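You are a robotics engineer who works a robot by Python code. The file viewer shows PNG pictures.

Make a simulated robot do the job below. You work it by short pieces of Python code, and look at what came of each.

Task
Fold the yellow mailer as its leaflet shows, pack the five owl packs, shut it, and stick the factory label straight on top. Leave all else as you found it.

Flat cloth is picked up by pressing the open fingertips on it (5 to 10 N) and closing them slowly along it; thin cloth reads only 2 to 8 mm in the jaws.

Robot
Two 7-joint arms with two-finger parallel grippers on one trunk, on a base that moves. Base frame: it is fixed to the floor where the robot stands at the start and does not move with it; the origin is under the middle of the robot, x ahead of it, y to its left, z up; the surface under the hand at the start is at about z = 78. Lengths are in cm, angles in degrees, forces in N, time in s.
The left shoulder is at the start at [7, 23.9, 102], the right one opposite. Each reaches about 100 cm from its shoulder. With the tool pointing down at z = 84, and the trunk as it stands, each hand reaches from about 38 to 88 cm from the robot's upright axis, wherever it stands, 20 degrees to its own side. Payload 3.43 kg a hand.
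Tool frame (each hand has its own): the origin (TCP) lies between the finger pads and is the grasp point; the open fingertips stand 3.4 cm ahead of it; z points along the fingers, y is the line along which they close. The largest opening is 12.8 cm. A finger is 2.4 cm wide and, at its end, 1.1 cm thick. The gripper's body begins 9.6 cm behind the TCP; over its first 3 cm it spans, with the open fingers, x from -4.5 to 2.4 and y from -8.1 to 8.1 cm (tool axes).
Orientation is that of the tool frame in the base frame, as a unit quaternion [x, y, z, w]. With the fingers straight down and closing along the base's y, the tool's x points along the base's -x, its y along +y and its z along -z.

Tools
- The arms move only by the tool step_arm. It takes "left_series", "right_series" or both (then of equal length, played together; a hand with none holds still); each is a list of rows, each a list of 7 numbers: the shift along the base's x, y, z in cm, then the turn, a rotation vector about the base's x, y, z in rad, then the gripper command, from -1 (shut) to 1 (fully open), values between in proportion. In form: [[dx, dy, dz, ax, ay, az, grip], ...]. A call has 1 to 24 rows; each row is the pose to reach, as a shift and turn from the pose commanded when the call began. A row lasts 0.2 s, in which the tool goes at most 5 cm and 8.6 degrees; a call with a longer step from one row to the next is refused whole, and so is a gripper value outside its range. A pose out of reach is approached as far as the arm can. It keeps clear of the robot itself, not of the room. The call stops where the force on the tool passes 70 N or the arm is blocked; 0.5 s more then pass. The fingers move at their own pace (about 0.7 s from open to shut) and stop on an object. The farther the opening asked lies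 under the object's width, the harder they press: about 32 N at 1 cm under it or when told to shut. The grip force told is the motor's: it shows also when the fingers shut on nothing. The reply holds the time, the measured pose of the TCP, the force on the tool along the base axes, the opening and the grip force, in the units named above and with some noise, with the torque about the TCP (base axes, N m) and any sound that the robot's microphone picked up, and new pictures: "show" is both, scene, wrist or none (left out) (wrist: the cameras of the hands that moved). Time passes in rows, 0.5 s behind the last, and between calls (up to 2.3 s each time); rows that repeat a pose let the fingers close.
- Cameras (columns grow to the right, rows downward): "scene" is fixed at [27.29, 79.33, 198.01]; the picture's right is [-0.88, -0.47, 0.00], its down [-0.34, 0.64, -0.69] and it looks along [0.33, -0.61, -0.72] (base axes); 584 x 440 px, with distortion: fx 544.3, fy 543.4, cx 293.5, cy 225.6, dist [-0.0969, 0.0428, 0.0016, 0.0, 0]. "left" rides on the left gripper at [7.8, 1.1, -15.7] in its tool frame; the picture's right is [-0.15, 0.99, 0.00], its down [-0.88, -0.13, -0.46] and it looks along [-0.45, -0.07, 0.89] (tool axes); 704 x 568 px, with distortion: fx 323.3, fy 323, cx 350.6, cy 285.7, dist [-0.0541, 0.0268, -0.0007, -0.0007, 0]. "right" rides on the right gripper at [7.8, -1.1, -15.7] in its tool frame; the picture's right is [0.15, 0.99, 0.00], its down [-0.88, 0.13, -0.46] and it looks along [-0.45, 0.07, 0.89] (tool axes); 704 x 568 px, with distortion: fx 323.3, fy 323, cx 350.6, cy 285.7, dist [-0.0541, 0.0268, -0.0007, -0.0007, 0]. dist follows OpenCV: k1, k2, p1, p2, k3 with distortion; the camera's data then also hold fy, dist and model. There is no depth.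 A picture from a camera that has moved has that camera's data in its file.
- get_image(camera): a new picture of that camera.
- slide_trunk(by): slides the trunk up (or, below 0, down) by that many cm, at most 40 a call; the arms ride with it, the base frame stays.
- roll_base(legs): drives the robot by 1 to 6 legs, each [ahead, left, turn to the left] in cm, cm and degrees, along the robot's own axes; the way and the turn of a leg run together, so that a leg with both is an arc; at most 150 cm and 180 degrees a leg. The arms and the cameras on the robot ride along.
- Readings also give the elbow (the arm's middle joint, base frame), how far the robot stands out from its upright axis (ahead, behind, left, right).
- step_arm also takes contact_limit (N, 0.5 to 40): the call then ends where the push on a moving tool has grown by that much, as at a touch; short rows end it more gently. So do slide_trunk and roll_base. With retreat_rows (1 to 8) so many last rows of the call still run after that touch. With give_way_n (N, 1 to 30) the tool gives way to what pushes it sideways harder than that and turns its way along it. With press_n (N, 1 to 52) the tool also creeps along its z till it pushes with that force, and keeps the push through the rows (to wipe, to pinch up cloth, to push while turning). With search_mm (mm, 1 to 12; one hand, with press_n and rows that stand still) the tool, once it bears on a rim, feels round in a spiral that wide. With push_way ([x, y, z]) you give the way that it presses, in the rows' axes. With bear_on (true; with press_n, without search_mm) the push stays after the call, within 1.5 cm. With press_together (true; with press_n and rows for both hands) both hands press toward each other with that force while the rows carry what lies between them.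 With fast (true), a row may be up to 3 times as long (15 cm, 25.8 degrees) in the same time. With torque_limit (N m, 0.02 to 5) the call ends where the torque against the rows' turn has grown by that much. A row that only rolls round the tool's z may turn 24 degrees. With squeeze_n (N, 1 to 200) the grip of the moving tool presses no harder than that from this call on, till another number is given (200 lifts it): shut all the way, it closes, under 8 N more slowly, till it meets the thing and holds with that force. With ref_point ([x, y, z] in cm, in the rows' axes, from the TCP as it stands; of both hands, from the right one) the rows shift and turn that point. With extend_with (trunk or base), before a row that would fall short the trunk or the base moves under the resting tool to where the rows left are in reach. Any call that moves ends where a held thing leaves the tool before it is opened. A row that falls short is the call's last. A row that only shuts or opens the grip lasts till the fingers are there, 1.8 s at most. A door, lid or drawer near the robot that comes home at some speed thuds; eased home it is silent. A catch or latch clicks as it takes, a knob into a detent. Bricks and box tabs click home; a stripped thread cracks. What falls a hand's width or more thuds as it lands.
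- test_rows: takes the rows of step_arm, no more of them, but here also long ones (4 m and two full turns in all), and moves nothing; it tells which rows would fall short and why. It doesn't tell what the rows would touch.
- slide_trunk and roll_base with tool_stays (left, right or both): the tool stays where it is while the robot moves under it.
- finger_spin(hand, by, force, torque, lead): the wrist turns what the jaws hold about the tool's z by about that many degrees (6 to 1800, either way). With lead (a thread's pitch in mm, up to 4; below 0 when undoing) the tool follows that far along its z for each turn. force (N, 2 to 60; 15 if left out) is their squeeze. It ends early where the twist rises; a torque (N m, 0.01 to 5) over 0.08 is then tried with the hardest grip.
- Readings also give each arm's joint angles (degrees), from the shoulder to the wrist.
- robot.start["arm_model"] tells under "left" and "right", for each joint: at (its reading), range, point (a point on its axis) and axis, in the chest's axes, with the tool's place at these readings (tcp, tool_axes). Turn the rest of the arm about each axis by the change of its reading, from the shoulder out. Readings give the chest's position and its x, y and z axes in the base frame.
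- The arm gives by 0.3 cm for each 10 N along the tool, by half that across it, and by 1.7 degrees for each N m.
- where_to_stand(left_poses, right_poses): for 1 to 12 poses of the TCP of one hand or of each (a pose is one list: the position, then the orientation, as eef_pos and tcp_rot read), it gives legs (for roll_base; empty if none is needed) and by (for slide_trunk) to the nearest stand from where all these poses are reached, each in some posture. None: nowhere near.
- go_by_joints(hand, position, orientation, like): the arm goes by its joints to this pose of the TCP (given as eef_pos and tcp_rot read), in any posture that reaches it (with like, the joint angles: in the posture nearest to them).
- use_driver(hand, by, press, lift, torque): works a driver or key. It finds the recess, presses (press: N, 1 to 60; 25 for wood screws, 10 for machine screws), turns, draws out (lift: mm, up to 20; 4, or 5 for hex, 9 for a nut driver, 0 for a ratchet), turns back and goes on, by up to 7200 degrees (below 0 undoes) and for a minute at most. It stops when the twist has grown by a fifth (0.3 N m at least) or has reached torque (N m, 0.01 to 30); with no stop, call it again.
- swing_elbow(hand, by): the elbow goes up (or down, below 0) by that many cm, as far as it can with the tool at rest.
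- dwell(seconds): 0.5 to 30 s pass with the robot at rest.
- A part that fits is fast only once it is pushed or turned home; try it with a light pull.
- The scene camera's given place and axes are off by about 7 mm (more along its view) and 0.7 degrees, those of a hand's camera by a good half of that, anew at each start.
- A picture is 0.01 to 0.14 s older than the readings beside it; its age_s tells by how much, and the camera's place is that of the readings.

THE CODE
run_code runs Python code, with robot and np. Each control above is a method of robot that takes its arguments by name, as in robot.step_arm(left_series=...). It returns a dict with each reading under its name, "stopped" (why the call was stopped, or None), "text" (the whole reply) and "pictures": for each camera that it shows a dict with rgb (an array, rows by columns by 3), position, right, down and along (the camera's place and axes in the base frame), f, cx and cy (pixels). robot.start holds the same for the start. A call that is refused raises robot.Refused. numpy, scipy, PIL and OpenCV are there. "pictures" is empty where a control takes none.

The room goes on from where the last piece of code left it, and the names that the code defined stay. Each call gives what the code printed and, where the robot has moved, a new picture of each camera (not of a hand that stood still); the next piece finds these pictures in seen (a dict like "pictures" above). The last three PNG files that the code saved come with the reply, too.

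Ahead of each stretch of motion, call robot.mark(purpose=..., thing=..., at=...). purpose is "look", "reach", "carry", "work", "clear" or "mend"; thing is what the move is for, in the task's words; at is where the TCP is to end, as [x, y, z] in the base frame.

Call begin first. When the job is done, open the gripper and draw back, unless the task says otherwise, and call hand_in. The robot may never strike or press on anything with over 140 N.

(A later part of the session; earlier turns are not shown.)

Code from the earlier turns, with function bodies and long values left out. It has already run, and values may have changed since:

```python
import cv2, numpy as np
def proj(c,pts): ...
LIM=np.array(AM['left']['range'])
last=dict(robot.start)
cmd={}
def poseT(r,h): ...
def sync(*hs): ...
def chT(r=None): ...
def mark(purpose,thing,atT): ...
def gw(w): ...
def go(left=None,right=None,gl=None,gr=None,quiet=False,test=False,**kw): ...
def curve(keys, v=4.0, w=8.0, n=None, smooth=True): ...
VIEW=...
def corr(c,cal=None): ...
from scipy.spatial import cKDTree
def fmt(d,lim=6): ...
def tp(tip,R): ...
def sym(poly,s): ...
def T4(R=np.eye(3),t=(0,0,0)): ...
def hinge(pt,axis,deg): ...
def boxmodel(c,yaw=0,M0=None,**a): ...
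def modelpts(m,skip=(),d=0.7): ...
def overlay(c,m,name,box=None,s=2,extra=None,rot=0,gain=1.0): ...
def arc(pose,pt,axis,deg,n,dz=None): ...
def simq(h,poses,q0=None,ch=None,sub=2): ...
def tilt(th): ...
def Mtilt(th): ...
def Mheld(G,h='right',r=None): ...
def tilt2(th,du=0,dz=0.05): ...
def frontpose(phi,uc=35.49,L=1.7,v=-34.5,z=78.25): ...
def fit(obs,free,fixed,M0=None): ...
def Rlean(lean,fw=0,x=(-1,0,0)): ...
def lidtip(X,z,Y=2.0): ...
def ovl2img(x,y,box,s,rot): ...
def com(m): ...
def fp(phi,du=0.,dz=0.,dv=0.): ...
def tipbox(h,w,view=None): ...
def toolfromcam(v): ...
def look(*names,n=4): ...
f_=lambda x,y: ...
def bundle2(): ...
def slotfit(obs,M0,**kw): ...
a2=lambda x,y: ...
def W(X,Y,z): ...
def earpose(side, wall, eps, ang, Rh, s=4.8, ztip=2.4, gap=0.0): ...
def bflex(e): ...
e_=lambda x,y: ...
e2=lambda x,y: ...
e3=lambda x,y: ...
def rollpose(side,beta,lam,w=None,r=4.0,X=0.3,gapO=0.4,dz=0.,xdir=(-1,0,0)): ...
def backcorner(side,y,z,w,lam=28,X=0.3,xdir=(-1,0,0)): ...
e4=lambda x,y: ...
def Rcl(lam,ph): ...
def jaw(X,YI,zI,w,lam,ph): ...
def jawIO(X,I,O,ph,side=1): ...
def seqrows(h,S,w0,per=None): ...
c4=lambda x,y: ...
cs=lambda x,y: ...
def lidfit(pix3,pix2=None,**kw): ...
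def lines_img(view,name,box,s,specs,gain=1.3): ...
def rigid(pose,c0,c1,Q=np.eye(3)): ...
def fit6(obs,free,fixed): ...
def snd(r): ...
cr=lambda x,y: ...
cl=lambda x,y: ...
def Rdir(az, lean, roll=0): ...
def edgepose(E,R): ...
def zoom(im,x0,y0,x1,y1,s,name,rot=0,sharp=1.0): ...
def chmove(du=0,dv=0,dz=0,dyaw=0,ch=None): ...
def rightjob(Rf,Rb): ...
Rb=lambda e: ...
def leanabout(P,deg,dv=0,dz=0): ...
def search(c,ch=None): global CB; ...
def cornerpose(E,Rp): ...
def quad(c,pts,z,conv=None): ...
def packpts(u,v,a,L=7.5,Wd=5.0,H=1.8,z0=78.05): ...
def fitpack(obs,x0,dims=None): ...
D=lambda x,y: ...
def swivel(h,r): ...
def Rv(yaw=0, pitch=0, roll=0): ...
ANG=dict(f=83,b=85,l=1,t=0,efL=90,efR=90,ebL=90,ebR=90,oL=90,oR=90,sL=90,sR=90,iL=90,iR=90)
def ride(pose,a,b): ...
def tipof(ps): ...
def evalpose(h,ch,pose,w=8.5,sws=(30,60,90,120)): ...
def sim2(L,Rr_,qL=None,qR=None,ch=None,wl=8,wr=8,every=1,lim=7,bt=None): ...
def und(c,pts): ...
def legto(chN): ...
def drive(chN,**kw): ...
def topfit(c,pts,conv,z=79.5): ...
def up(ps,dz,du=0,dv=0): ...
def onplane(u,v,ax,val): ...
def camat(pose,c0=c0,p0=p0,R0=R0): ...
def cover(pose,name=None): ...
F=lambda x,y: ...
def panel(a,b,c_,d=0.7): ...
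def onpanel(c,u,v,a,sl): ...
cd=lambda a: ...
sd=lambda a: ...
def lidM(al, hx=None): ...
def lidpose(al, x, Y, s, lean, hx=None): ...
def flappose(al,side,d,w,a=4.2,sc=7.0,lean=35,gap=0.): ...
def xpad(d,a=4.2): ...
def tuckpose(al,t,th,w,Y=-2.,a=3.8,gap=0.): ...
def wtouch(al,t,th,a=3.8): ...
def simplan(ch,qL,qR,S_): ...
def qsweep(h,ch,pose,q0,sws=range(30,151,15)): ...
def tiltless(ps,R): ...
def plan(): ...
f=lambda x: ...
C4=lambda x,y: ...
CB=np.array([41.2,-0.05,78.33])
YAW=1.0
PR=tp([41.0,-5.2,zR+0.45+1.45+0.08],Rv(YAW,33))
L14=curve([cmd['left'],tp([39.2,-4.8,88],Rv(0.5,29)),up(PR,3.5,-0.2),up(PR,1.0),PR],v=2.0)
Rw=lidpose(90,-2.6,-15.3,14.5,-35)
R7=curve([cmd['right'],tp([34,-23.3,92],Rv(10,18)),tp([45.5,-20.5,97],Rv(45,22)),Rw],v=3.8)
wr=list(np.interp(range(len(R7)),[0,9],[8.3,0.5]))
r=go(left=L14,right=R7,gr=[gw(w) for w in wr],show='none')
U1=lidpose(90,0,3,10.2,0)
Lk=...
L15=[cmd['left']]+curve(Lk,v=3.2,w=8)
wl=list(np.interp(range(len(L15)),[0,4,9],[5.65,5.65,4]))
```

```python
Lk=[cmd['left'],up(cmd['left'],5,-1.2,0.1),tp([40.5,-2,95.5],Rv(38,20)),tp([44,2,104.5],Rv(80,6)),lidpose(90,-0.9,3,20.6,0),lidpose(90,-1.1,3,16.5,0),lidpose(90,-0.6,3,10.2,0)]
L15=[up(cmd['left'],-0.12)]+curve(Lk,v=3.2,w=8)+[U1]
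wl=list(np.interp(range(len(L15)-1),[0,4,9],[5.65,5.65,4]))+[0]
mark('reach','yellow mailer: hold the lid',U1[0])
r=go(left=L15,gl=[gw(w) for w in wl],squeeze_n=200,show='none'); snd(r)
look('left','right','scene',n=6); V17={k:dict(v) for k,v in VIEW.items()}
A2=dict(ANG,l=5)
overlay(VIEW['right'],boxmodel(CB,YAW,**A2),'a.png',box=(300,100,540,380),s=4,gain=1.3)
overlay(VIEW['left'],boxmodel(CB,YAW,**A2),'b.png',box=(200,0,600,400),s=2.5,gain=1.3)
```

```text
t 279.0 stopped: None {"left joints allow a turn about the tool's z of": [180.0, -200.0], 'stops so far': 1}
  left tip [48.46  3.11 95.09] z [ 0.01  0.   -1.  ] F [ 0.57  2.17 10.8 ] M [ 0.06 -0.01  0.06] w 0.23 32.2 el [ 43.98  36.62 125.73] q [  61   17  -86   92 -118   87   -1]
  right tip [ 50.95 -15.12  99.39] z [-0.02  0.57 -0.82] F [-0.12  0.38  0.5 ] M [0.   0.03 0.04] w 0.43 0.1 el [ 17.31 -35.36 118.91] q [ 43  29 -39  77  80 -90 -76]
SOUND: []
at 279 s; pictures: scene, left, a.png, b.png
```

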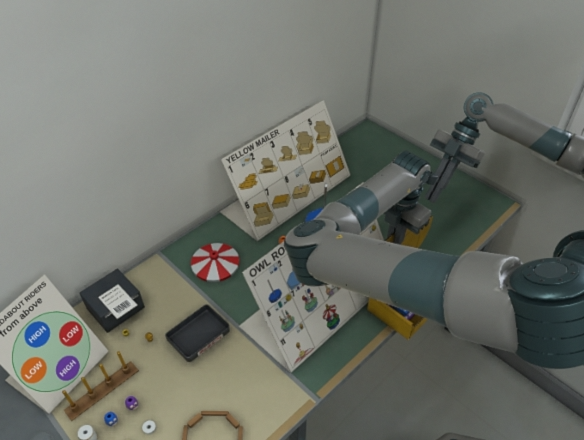

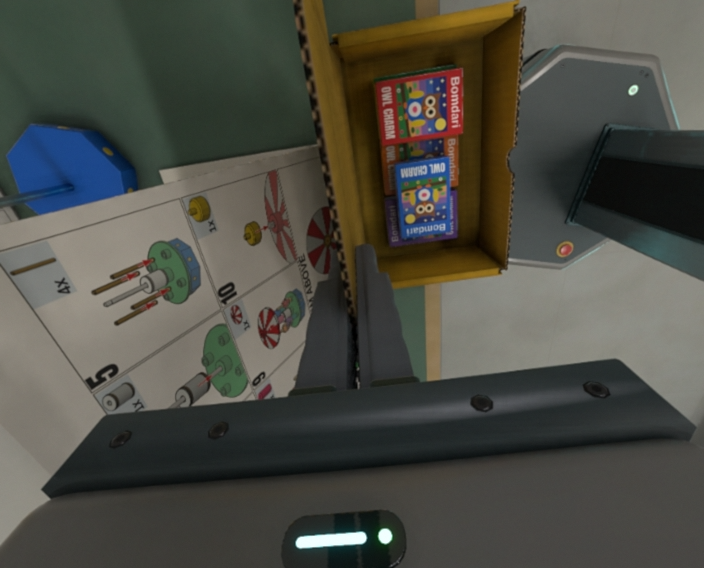

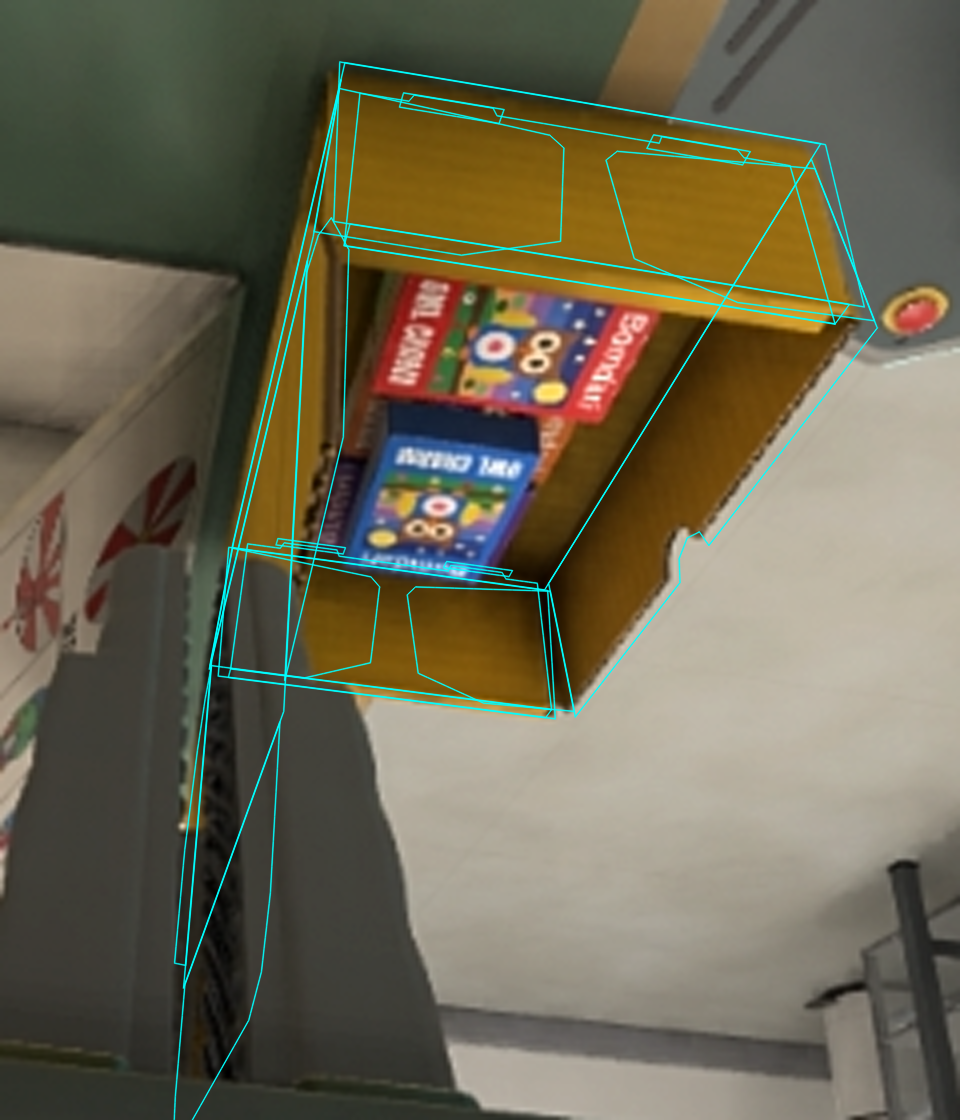

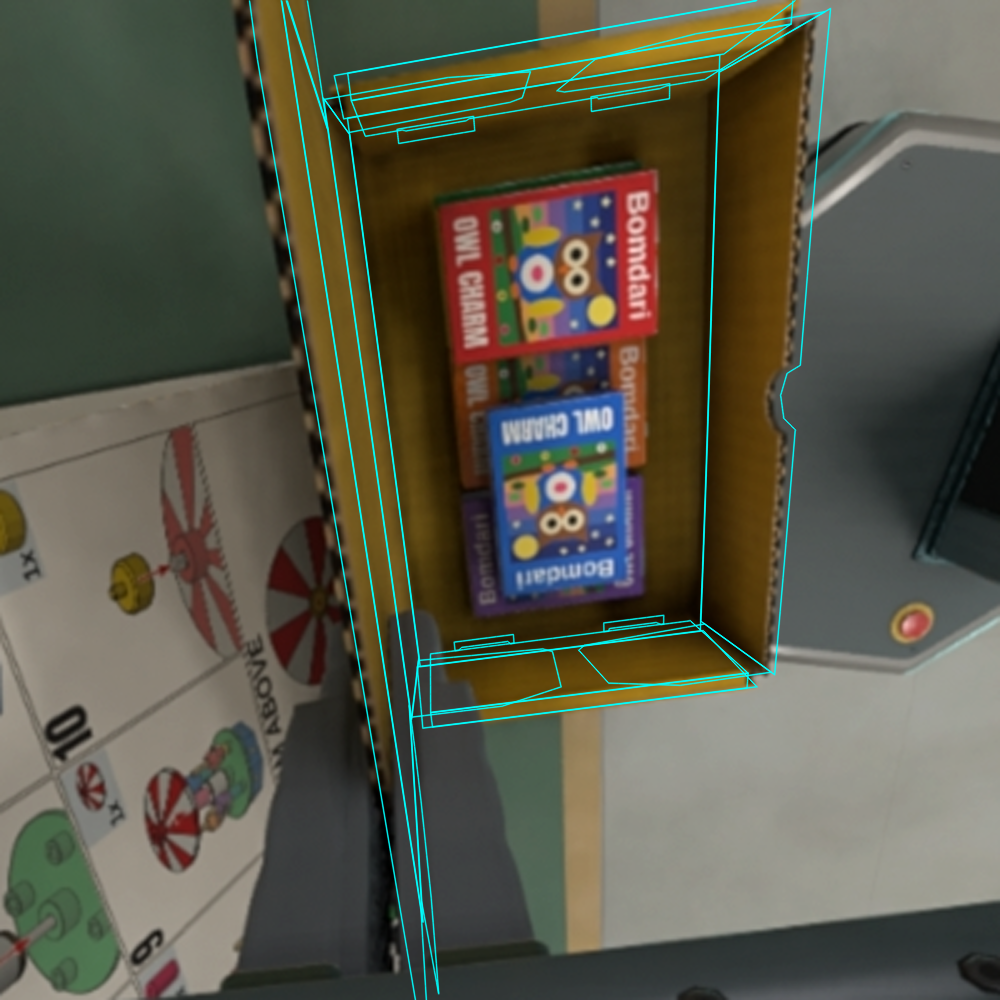

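```python
CB=np.array([41.42,-0.03,78.33]); YAW=1.0; HX=7.08
print(np.round(lidM(90)[1].T@(tipof(poseT(last,'left'))-lidM(90)[0]),2), np.round(tipof(poseT(last,'right'))-tipof(cmd['right']),2))
sync('right')
st=flappose(90,-1,0,5.2,gap=0.9)
Rk=[cmd['right'],lidpose(90,-4.7,-15.2,13,-35),lidpose(90,-4.9,-15,9.5,-35),st]
R8=curve(Rk,v=2.6)+[flappose(90,-1,d,5.2) for d in (8,22,38,54,70,86,100,110)]
print(len(R8))
BPo=modelpts(boxmodel(CB,YAW,**A2),skip=('dR',)); 
qL,qR=sim2(None,R8,wl=0.3,wr=5.2,every=2,bt=cKDTree(BPo))
t=go(right=R8,test=True)
if 'every row' in t:
    mark('work','yellow mailer: fold the right dust flap',R8[-1][0])
    r=go(right=R8,gr=gw(5.2),show='none'); snd(r)
    look('left','right',n=4)
    overlay(VIEW['right'],boxmodel(CB,YAW,**dict(A2,dR=110)),'a.png',box=(130,60,620,400),s=2.5,gain=1.3)
```

```text
[-0.01  3.02 10.49] [0.17 0.17 0.25]
13
0  R tip [ 52.2 -15.1  98.9] el [ 19. -35. 119.] q [ 44  27 -40  72  79 -90 -78]  {'box': 5.0}
   pair 11.9
2  R tip [ 53.7 -14.8  94.6] el [ 20. -33. 119.] q [ 44  24 -41  64  78 -87 -84]  {'box': 4.4}
   pair 13.0
4  R tip [ 53.5 -14.7  90.9] el [ 20. -31. 118.] q [ 43  22 -42  58  77 -84 -88]  {'box': 4.2}
   pair 14.8
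6  R tip [ 51.  -14.5  90.9] el [ 18. -33. 117.] q [ 40  25 -41  66  77 -84 -85]  {'box': 3.9}
   pair 14.6
8  R tip [ 49.1 -13.1  90.9] el [ 16. -33. 116.] q [ 37  26 -41  72  76 -83 -82]  {'box': 3.4}
   pair 13.5
10  R tip [ 47.8 -11.   90.9] el [ 15. -33. 115.] q [ 35  27 -42  77  75 -83 -78]  {'box': 1.6}
   pair 11.7
12  R tip [47.3 -9.3 90.9] el [ 15. -33. 115.] q [ 35  26 -42  79  74 -82 -76]  {'box': 1.1}
   pair 10.2
test: every row is in reach
t 282.1 stopped: None {"right joints allow a turn about the tool's z of": [270.0, -90.0], 'stops so far': 1}
  left tip [48.43  3.09 95.09] z [ 0.  0. -1.] F [ 1.11 -1.54  9.1 ] M [ 0.2  -0.02 -0.06] w 0.26 31.8 el [ 43.98  36.62 125.73] q [  61   17  -86   92 -118   87   -1]
  right tip [47.19 -9.29 90.62] z [-0.    0.57 -0.82] F [ 0.28 -2.22  0.1 ] M [-0.05  0.04  0.11] w 5.2 0.7 el [ 14.23 -32.66 114.28] q [ 34  26 -42  80  74 -82 -76]
SOUND: []
at 282 s; pictures: scene, right, a.png
```

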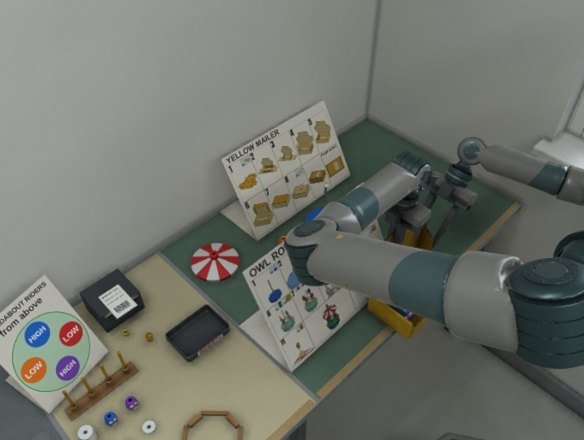

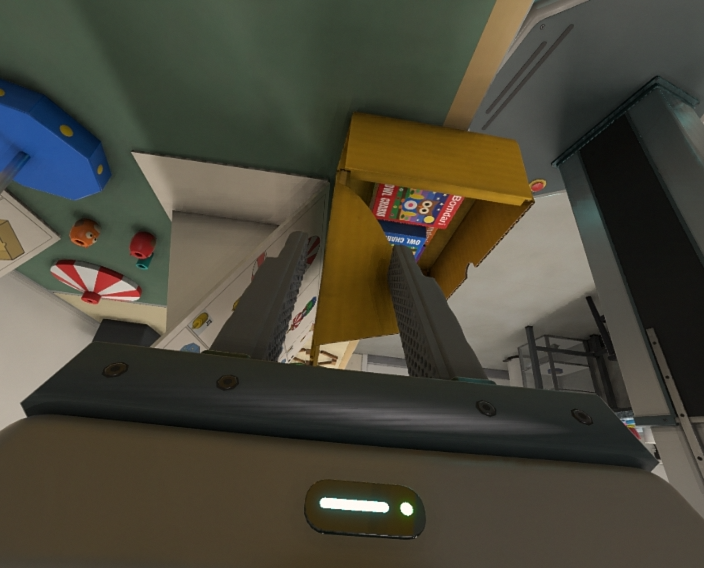

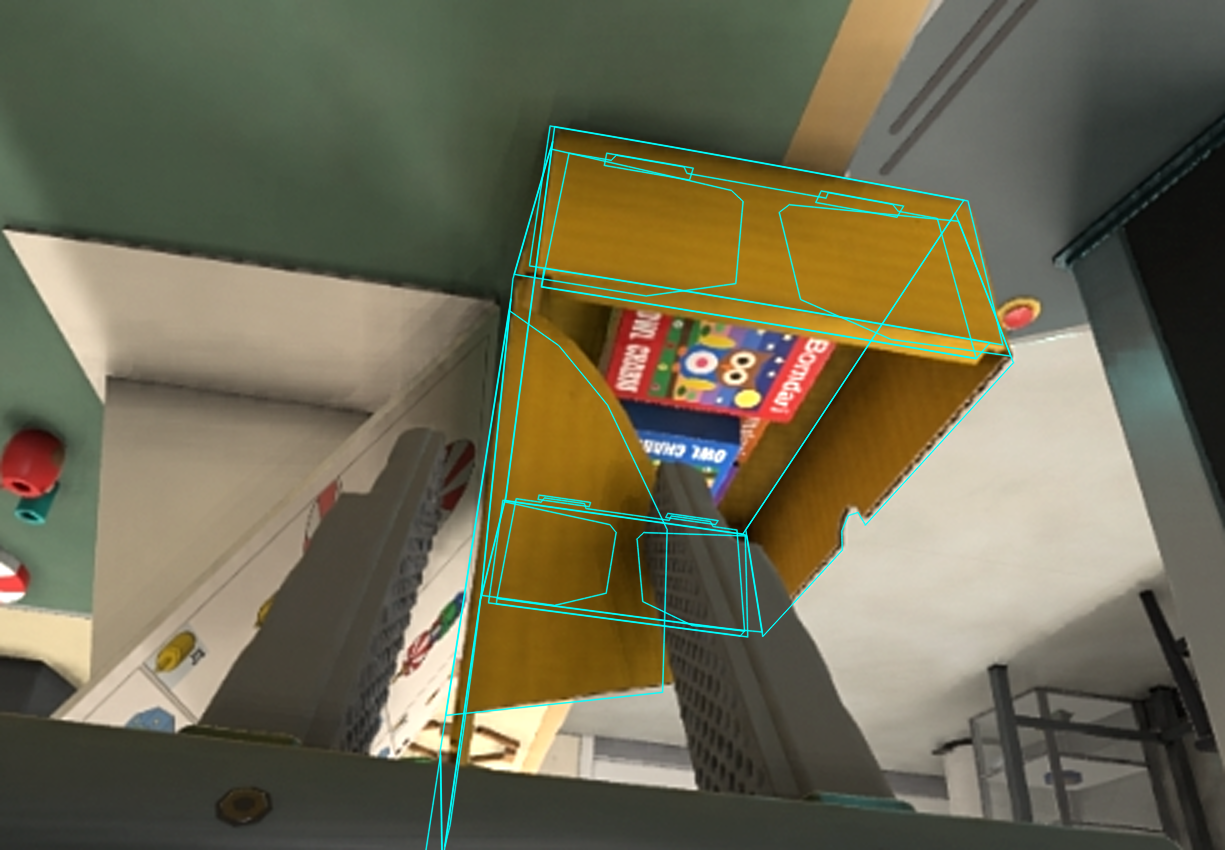

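```python
look('scene','left','right')
print(ANG,A2)
m=boxmodel(CB,YAW,**{**ANG,'l':90,'dR':110})
c=VIEW['scene']; uv=proj(corr(c),W(0,0,5)[None])[0]; print(uv)
x,y=int(uv[0]),int(uv[1])
overlay(c,None,'s.png',box=(x-90,y-80,x+90,y+60),s=5)
overlay(VIEW['left'],None,'l.png',s=1.5)
overlay(VIEW['right'],None,'r.png',s=1.5)
```

```text
{'f': 83, 'b': 85, 'l': 1, 't': 0, 'efL': 90, 'efR': 90, 'ebL': 90, 'ebR': 90, 'oL': 90, 'oR': 90, 'sL': 90, 'sR': 90, 'iL': 90, 'iR': 90} {'f': 83, 'b': 85, 'l': 5, 't': 0, 'efL': 90, 'efR': 90, 'ebL': 90, 'ebR': 90, 'oL': 90, 'oR': 90, 'sL': 90, 'sR': 90, 'iL': 90, 'iR': 90}
[414.2  288.06]
at 282 s; pictures: s.png, l.png, r.png
```

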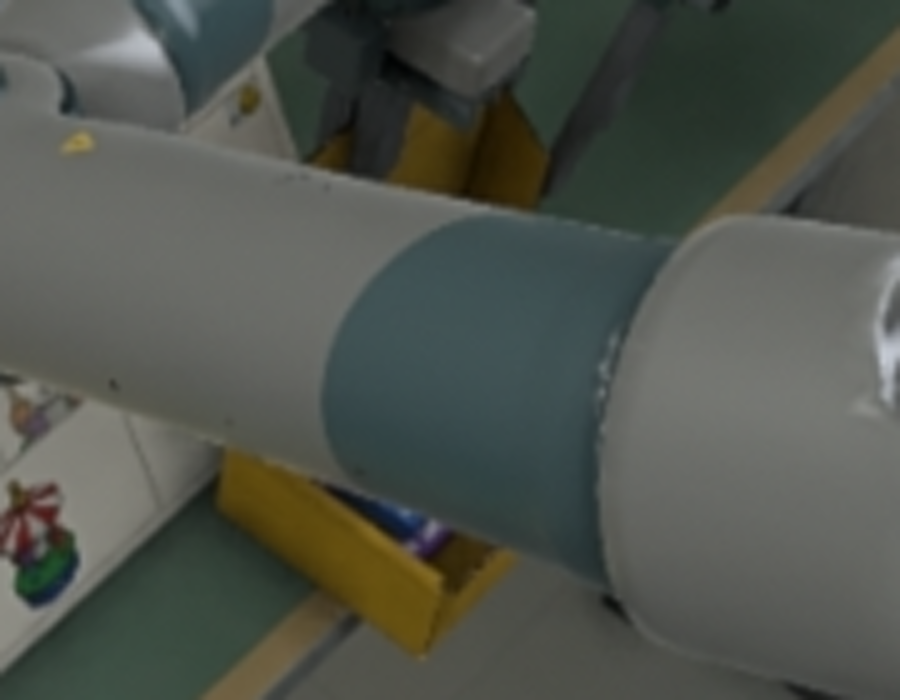

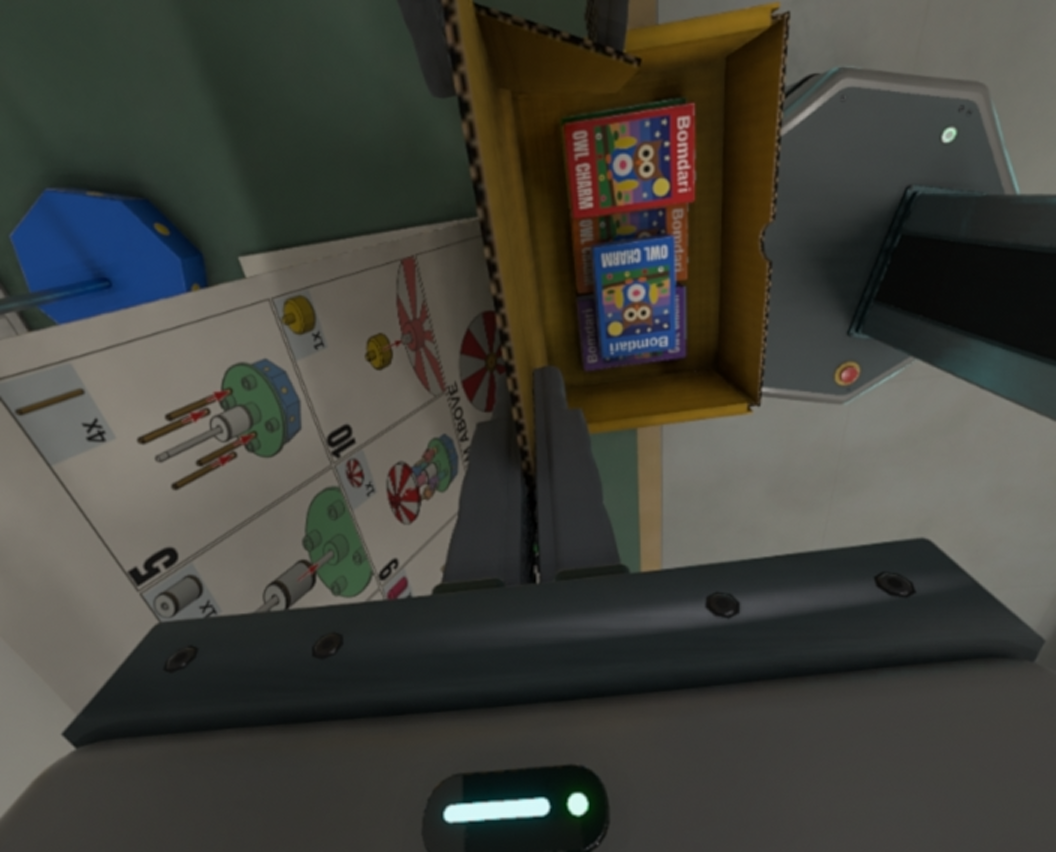

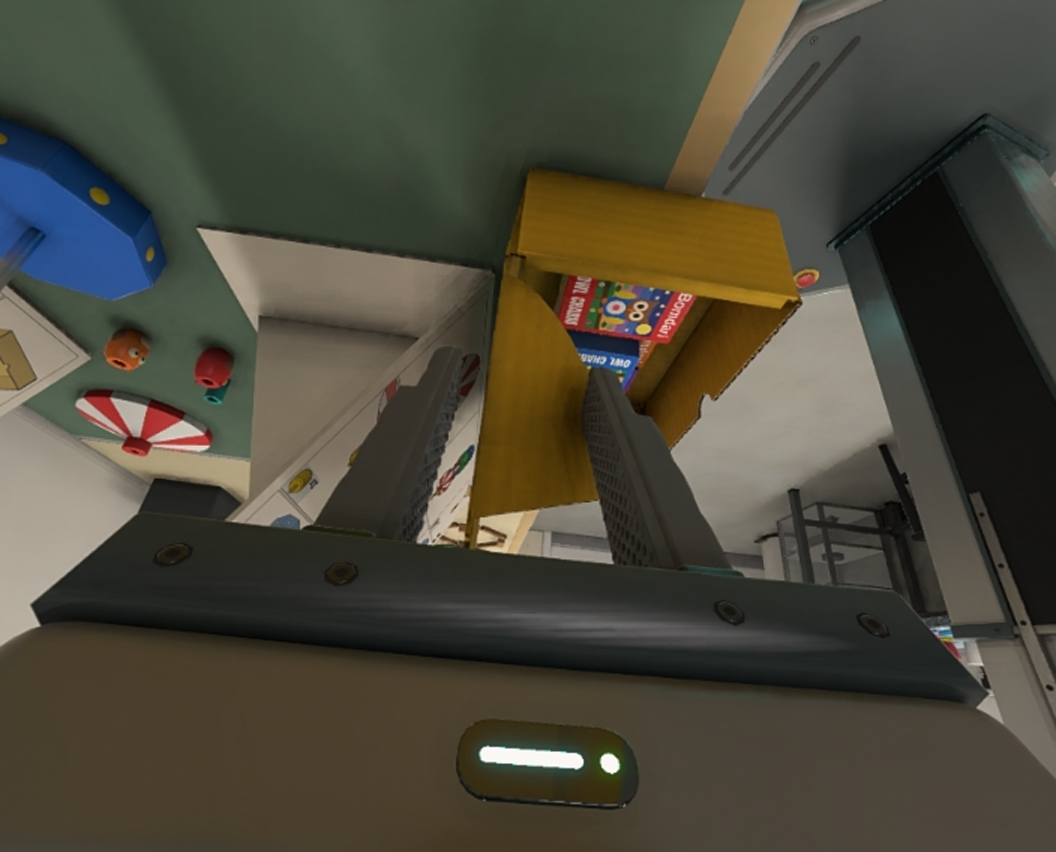

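```python
print(LIM)
ch=chT(last)
print(ch)
qR=np.array(last['right_joint angles']); qL=np.array(last['left_joint angles'])
seq=[(125,4.6),(140,3.9),(152,3.2),(163,2.44)]
Rr=[flappose(90,-1,d,w) for d,w in seq]
for p in Rr: print(tipof(p))
print(tipof(cmd['right']), tipof(poseT(last,'right')))
pin=lidpose(90,0.15,-(9.67+4.2*cd(170)+0.15*sd(170)+1.2*cd(35)),7-1.2*sd(35),-35); print(tipof(pin))
els,qs,es=simq('right',Rr+[pin],qR,ch,sub=4); print(np.round(qs[::4]),es.max(),els[-1])
```

```text
[[ -66.  170.]
 [ -23.  147.]
 [-147.  147.]
 [   2.  144.]
 [-164.  164.]
 [-115.  115.]
 [-172.  172.]]
(array([ -6.1 ,  14.13, 145.56]), array([[ 0.97,  0.23,  0.  ],
       [-0.23,  0.97, -0.  ],
       [-0.  ,  0.  ,  1.  ]]))
[47.42 -8.29 90.91]
[47.77 -7.45 90.91]
[48.12 -6.93 90.91]
[48.46 -6.59 90.91]
[47.26 -9.29 90.91] [47.19 -9.29 90.62]
[48.46 -6.45 90.91]
[[ 34.  25. -42.  79.  73. -82. -75.]
 [ 35.  23. -43.  78.  72. -82. -74.]] 0.00048351633161360124 [ 16.1  -30.76 114.15]
at 282 s; pictures: none, as the robot has not moved
```

```python
mark('work','dust flap of the yellow mailer',pin[0])
r=go(right=Rr+[pin,pin,pin],gr=[gw(w) for d,w in seq]+[gw(1.3),-1,-1],squeeze_n=25)
look('left','right')
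overlay(VIEW['left'],None,'l.png',s=1.5)
overlay(VIEW['right'],None,'r.png',s=1.5)
```

```text
t 284.3 stopped: None {"right joints allow a turn about the tool's z of": [270.0, -100.0], 'stops so far': 1}
  left tip [48.45  3.06 95.08] z [ 0.01  0.   -1.  ] F [ 1.13 -0.59 10.2 ] M [ 0.38 -0.06  0.04] w 0.21 31.8 el [ 43.59  36.49 125.66] q [  61   17  -86   92 -118   87   -1]
  right tip [48.35 -6.44 90.84] z [-0.02  0.57 -0.82] F [-2.07  0.92  0.3 ] M [-0.22  0.2   0.16] w 0.71 26.0 el [ 15.52 -31.   113.81] q [ 35  23 -43  78  73 -82 -74]
at 284 s; pictures: scene, right, l.png, r.png
```

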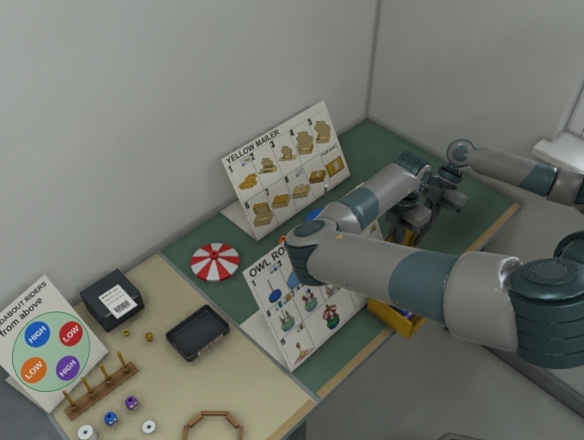

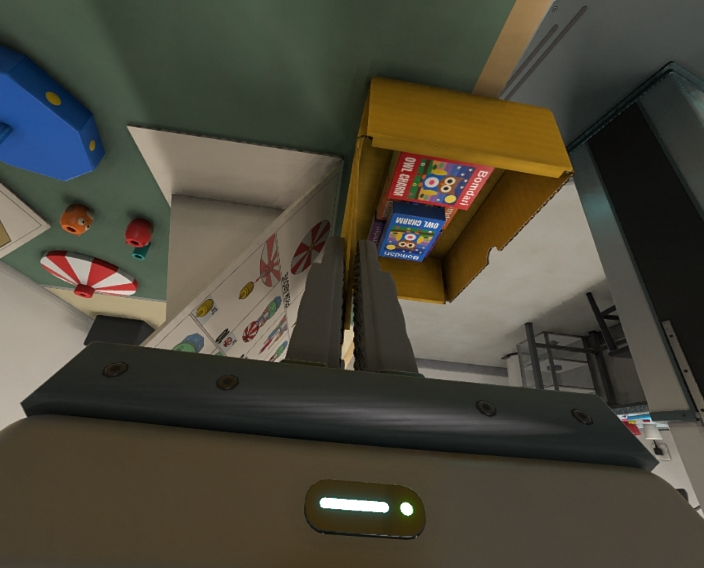

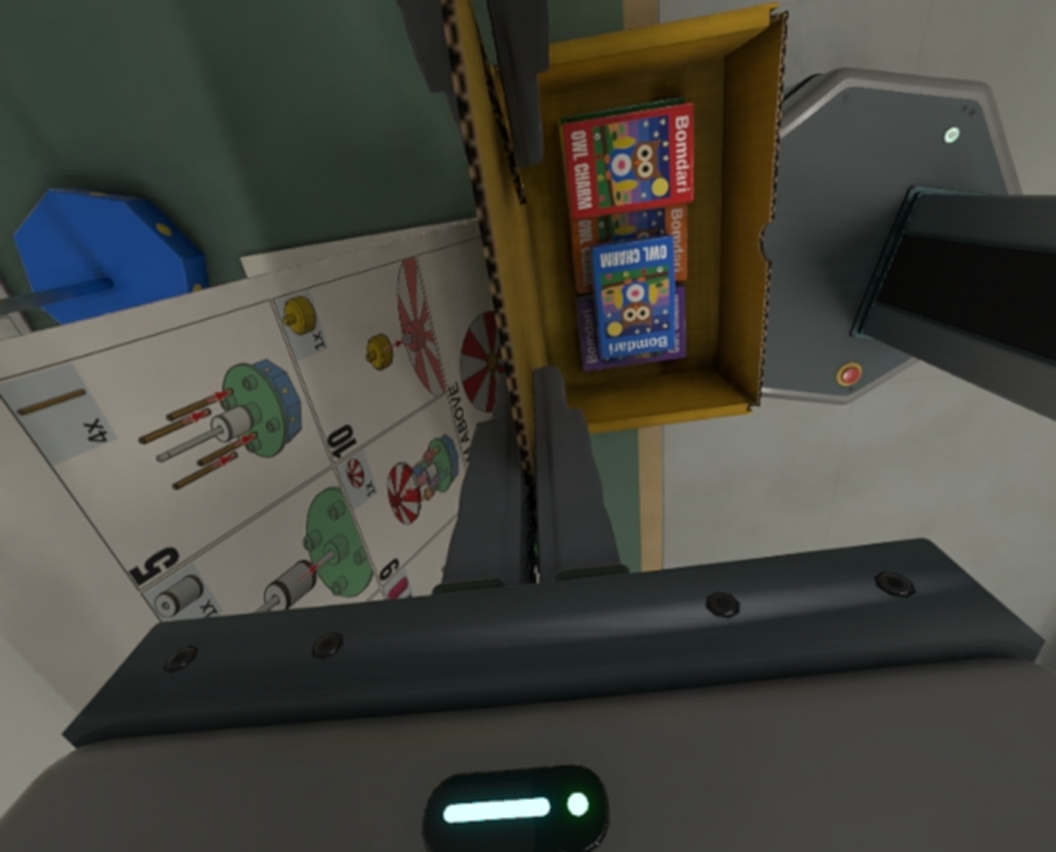

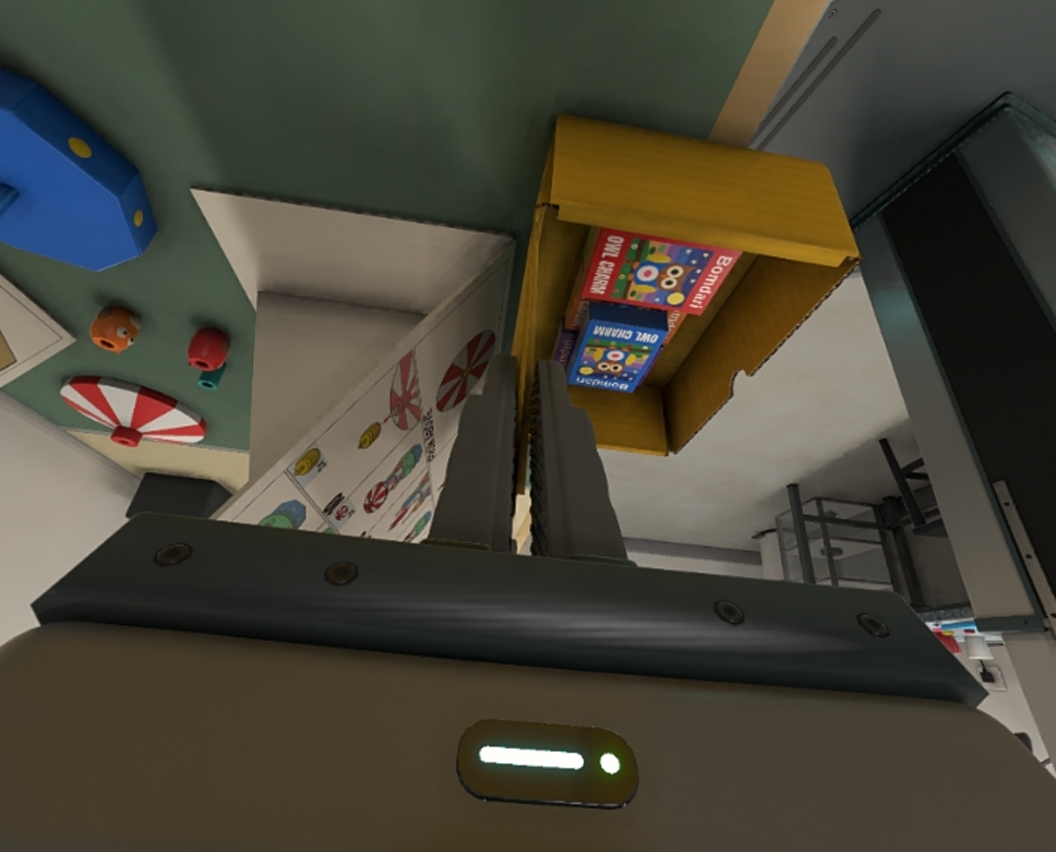

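```python
ch=chT(last)
K=[cmd['left'],lidpose(90,0,8,12.4,4),lidpose(90,-0.2,12.6,13.4,9),lidpose(90,-1.9,14.6,12.6,13),flappose(90,1,0,0,sc=8.7,lean=15,gap=1)]
Ls=[cmd['left']]+curve(K,v=2.2,w=5)
o,M=lidM(90)
for p in Ls: print(M.T@(tipof(p)-o))
fold=[flappose(90,1,d,0,sc=8.7,lean=15) for d in (0,15,30,45,60,75,90,100,105)]
for p in fold: print(M.T@(tipof(p)-o))
sim2(Ls+fold,None,wl=2,wr=0.7,every=3)
```

```text
[ 0.1   2.98 10.2 ]
[ 0.08  3.91 10.71]
[ 0.05  5.63 11.54]
[ 0.01  7.41 12.22]
[-0.03  9.22 12.75]
[-0.1  11.04 13.21]
[-0.27 12.87 13.39]
[-1.46 14.23 12.96]
[-2.12 14.89 11.43]
[-2.24 15.03  9.48]
[-2.25 15.03  8.39]
[-1.25 15.03  8.39]
[-0.16 14.92  8.39]
[ 0.87 14.54  8.39]
[ 1.76 13.91  8.39]
[ 2.46 13.06  8.39]
[ 3.06 12.06  8.39]
[ 3.65 10.98  8.39]
[ 3.89 10.25  8.39]
[3.96 9.89 8.39]
0  L tip [48.3  3.1 94.8] el [ 44.  36. 126.] q [  61   17  -86   91 -118   86   -2]  {'box': 0.0}
   pair 7.5
3  L tip [48.4  7.5 96.8] el [ 44.  43. 126.] q [  61   25  -84  100 -117   85   -2]  {'box': 0.1}
   pair 12.9
6  L tip [48.5 13.  98. ] el [ 42.  50. 127.] q [  59   36  -81  107 -116   79   -6]  {'box': 2.1}
   pair 18.5
9  L tip [50.5 15.2 94.1] el [ 40.  54. 126.] q [  55   40  -80  103 -116   69  -14]  {'owlleaf': 5.2, 'box': 0.2}
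   pair 19.7
12  L tip [48.4 15.  93. ] el [ 39.  54. 125.] q [  53   40  -81  106 -118   68  -11]  {'owlleaf': 6.5, 'box': 0.5}
   pair 19.4
15  L tip [45.8 13.1 93. ] el [ 39.  53. 124.] q [  52   38  -81  109 -121   70   -6]  {'box': 0.7}
   pair 17.6
18  L tip [44.4 10.3 93. ] el [ 39.  50. 123.] q [  52   35  -82  109 -123   71   -3]  {'box': 2.1}
   pair 14.8
19  L tip [44.4  9.9 93. ] el [ 39.  50. 123.] q [  52   34  -82  109 -123   72   -3]  {'box': 2.2}
   pair 14.5
at 284 s; pictures: none, as the robot has not moved
```

```python
mark('reach','left dust flap of the yellow mailer',Ls[-1][0])
g=[gw(2.4)]*5+[gw(1.3)]+[-1]*5
r=go(left=Ls,gl=g)
look('scene','left','right')
c=VIEW['scene']
m=boxmodel(CB,YAW,**{**ANG,'l':4,'dR':172})
overlay(c,m,'s.png',box=(324,208,504,348),s=5)
overlay(VIEW['left'],m,'l.png',s=1.5)
```

```text
t 288.6 stopped: None {"left joints allow a turn about the tool's z of": [170.0, -230.0], 'stops so far': 1}
  left tip [50.48 14.85 93.2 ] z [-0.   -0.29 -0.96] F [-1.5  -6.87  8.4 ] M [-0.8   0.07 -0.28] w 0.25 32.4 el [ 38.94  54.23 125.09] q [  53   40  -80  103 -116   66  -15]
  right tip [48.59 -6.05 90.39] z [-0.01  0.57 -0.82] F [ 2.14  7.18 -3.6 ] M [-0.16  0.11 -0.25] w 0.28 30.5 el [ 15.5  -30.63 113.92] q [ 35  23 -43  79  72 -81 -73]
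at 289 s; pictures: scene, right, left, s.png, l.png
```

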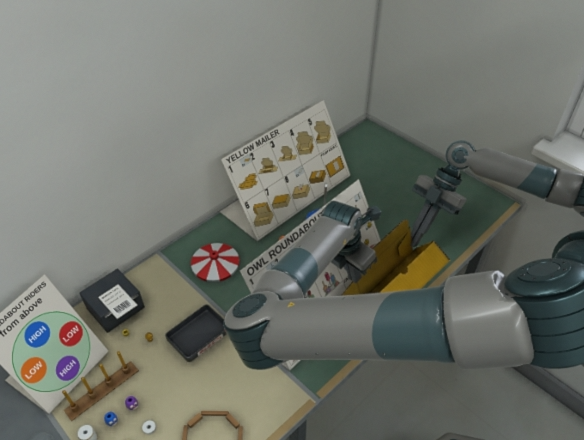

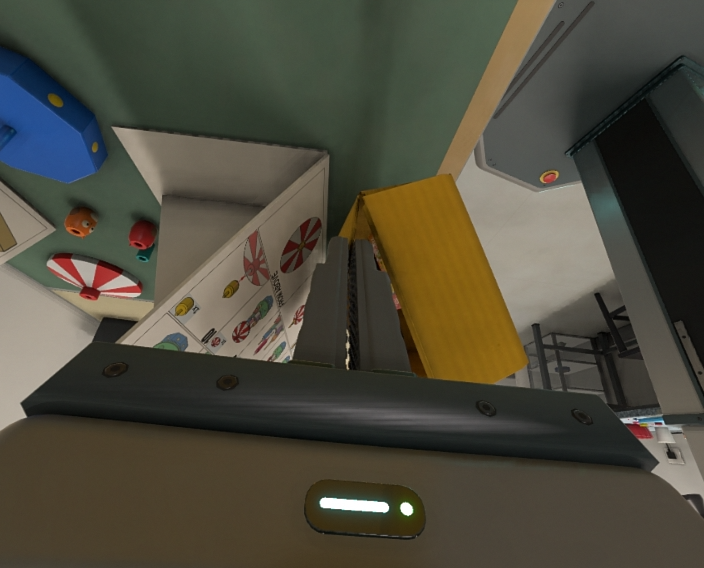

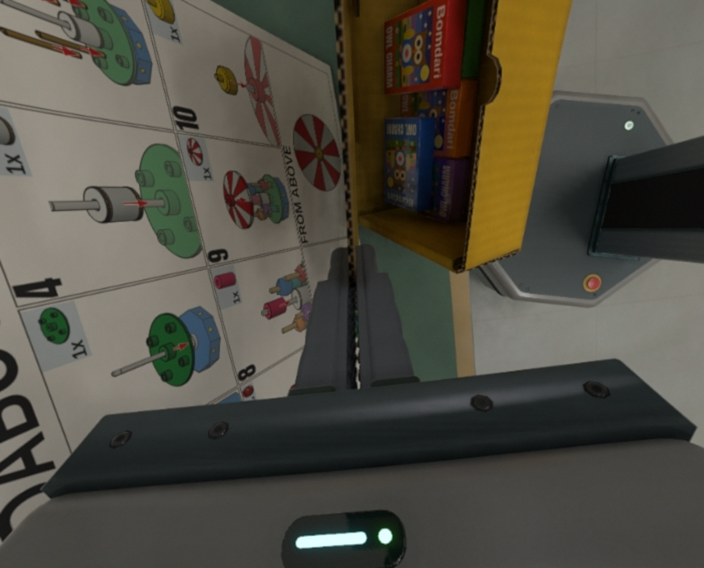

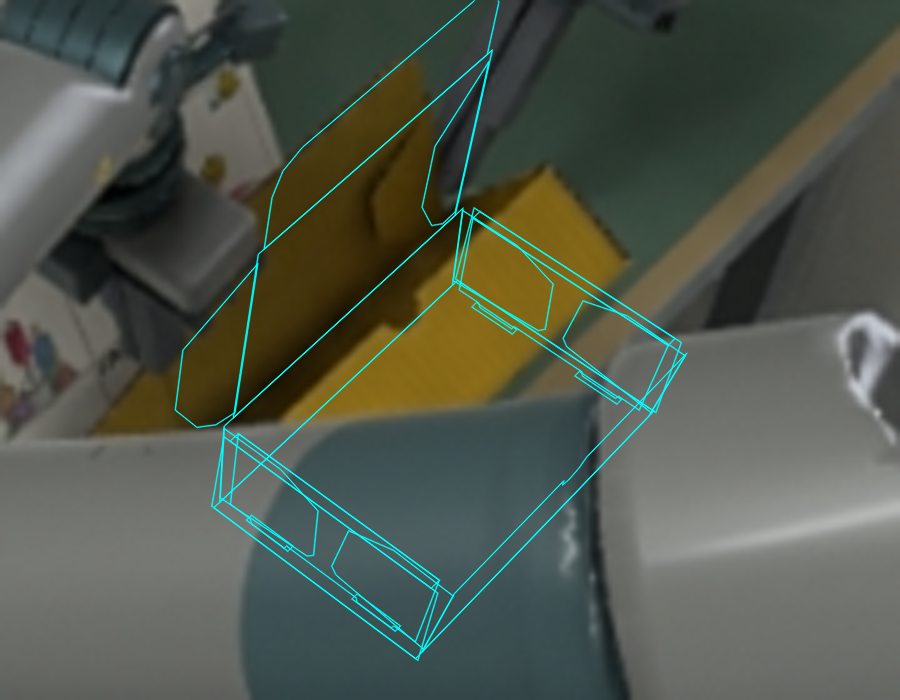

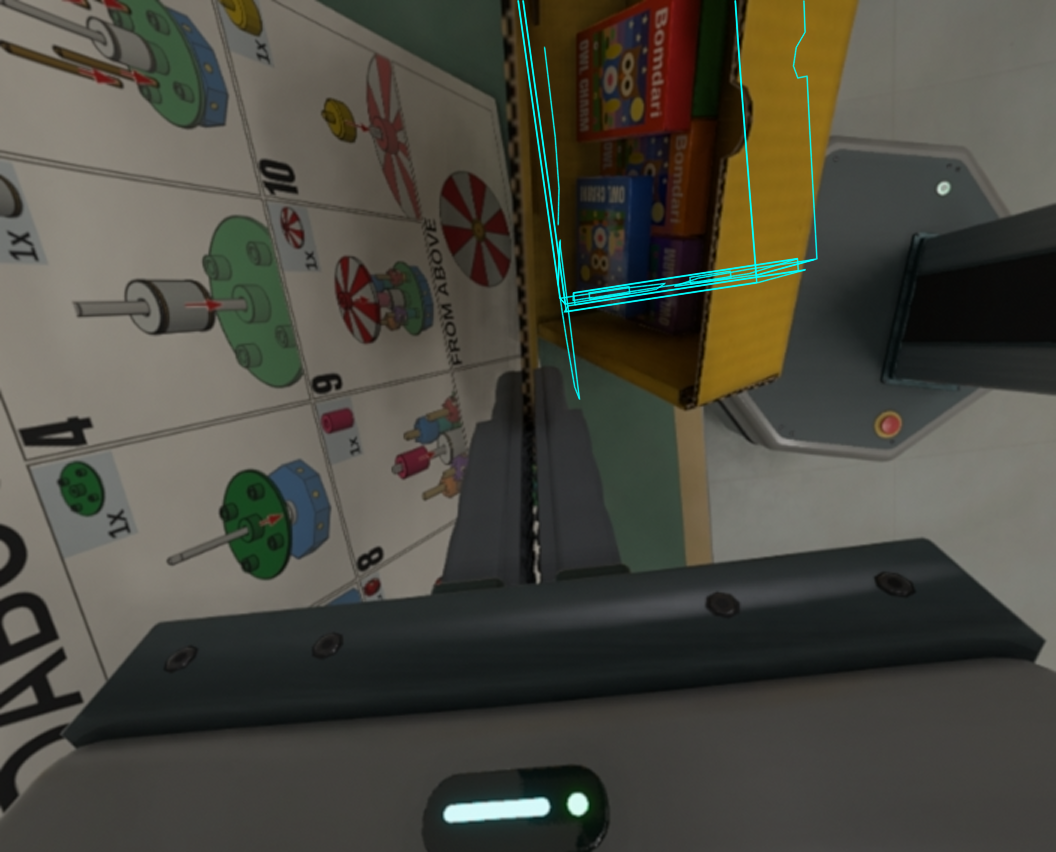

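```python
print(last['text'])
c=VIEW['scene']
overlay(c,None,'s.png',box=(324,198,474,318),s=7,gain=1.5)
overlay(VIEW['left'],None,'l.png',box=(250,0,704,400),s=2.5,gain=1.4)
overlay(VIEW['right'],None,'r.png',box=(250,130,600,420),s=3,gain=1.3)
```

```text
clock: 288.6
left_eef_pos: [52.9, -0.08, 96.45]
left_tcp_rot: [-0.587, 0.796, -0.086, -0.118]
left_contact_force: [-3.5, -6.1, 8.4]
left_moment: [-0.74, 0.31, -0.28]
left_gripper_width: 0.25
left_grip_force: 32.4
left_joint angles: [53.0, 40.2, -79.5, 103.2, -116.1, 66.5, -15.2]
left_elbow: [53.45, 40.01, 125.09]
right_eef_pos: [43.96, -22.24, 93.18]
right_tcp_rot: [-0.569, 0.766, 0.178, 0.241]
right_contact_force: [4.2, 6.2, -3.6]
right_moment: [-0.12, 0.15, -0.25]
right_gripper_width: 0.28
right_grip_force: 30.5
right_joint angles: [34.8, 23.2, -43.0, 78.7, 71.9, -81.4, -73.3]
right_elbow: [5.57, -33.87, 113.92]
left joints allow a turn about the tool's z of: [170.0, -230.0]
trunk travel left (down, up): [-93.6, 0.4]
robot x, y, heading: [-2.24, 15.52, -30.8]
stands out: [67.7, 29.9, 56.9, 47.5]
chest position: [-1.36, 15.47, 145.43]
chest axes: [[0.859, -0.5119, -0.0041], [0.5119, 0.8591, -0.0005], [0.0038, -0.0016, 1.0]]
stops so far: 1
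at 289 s; pictures: s.png, l.png, r.png
```

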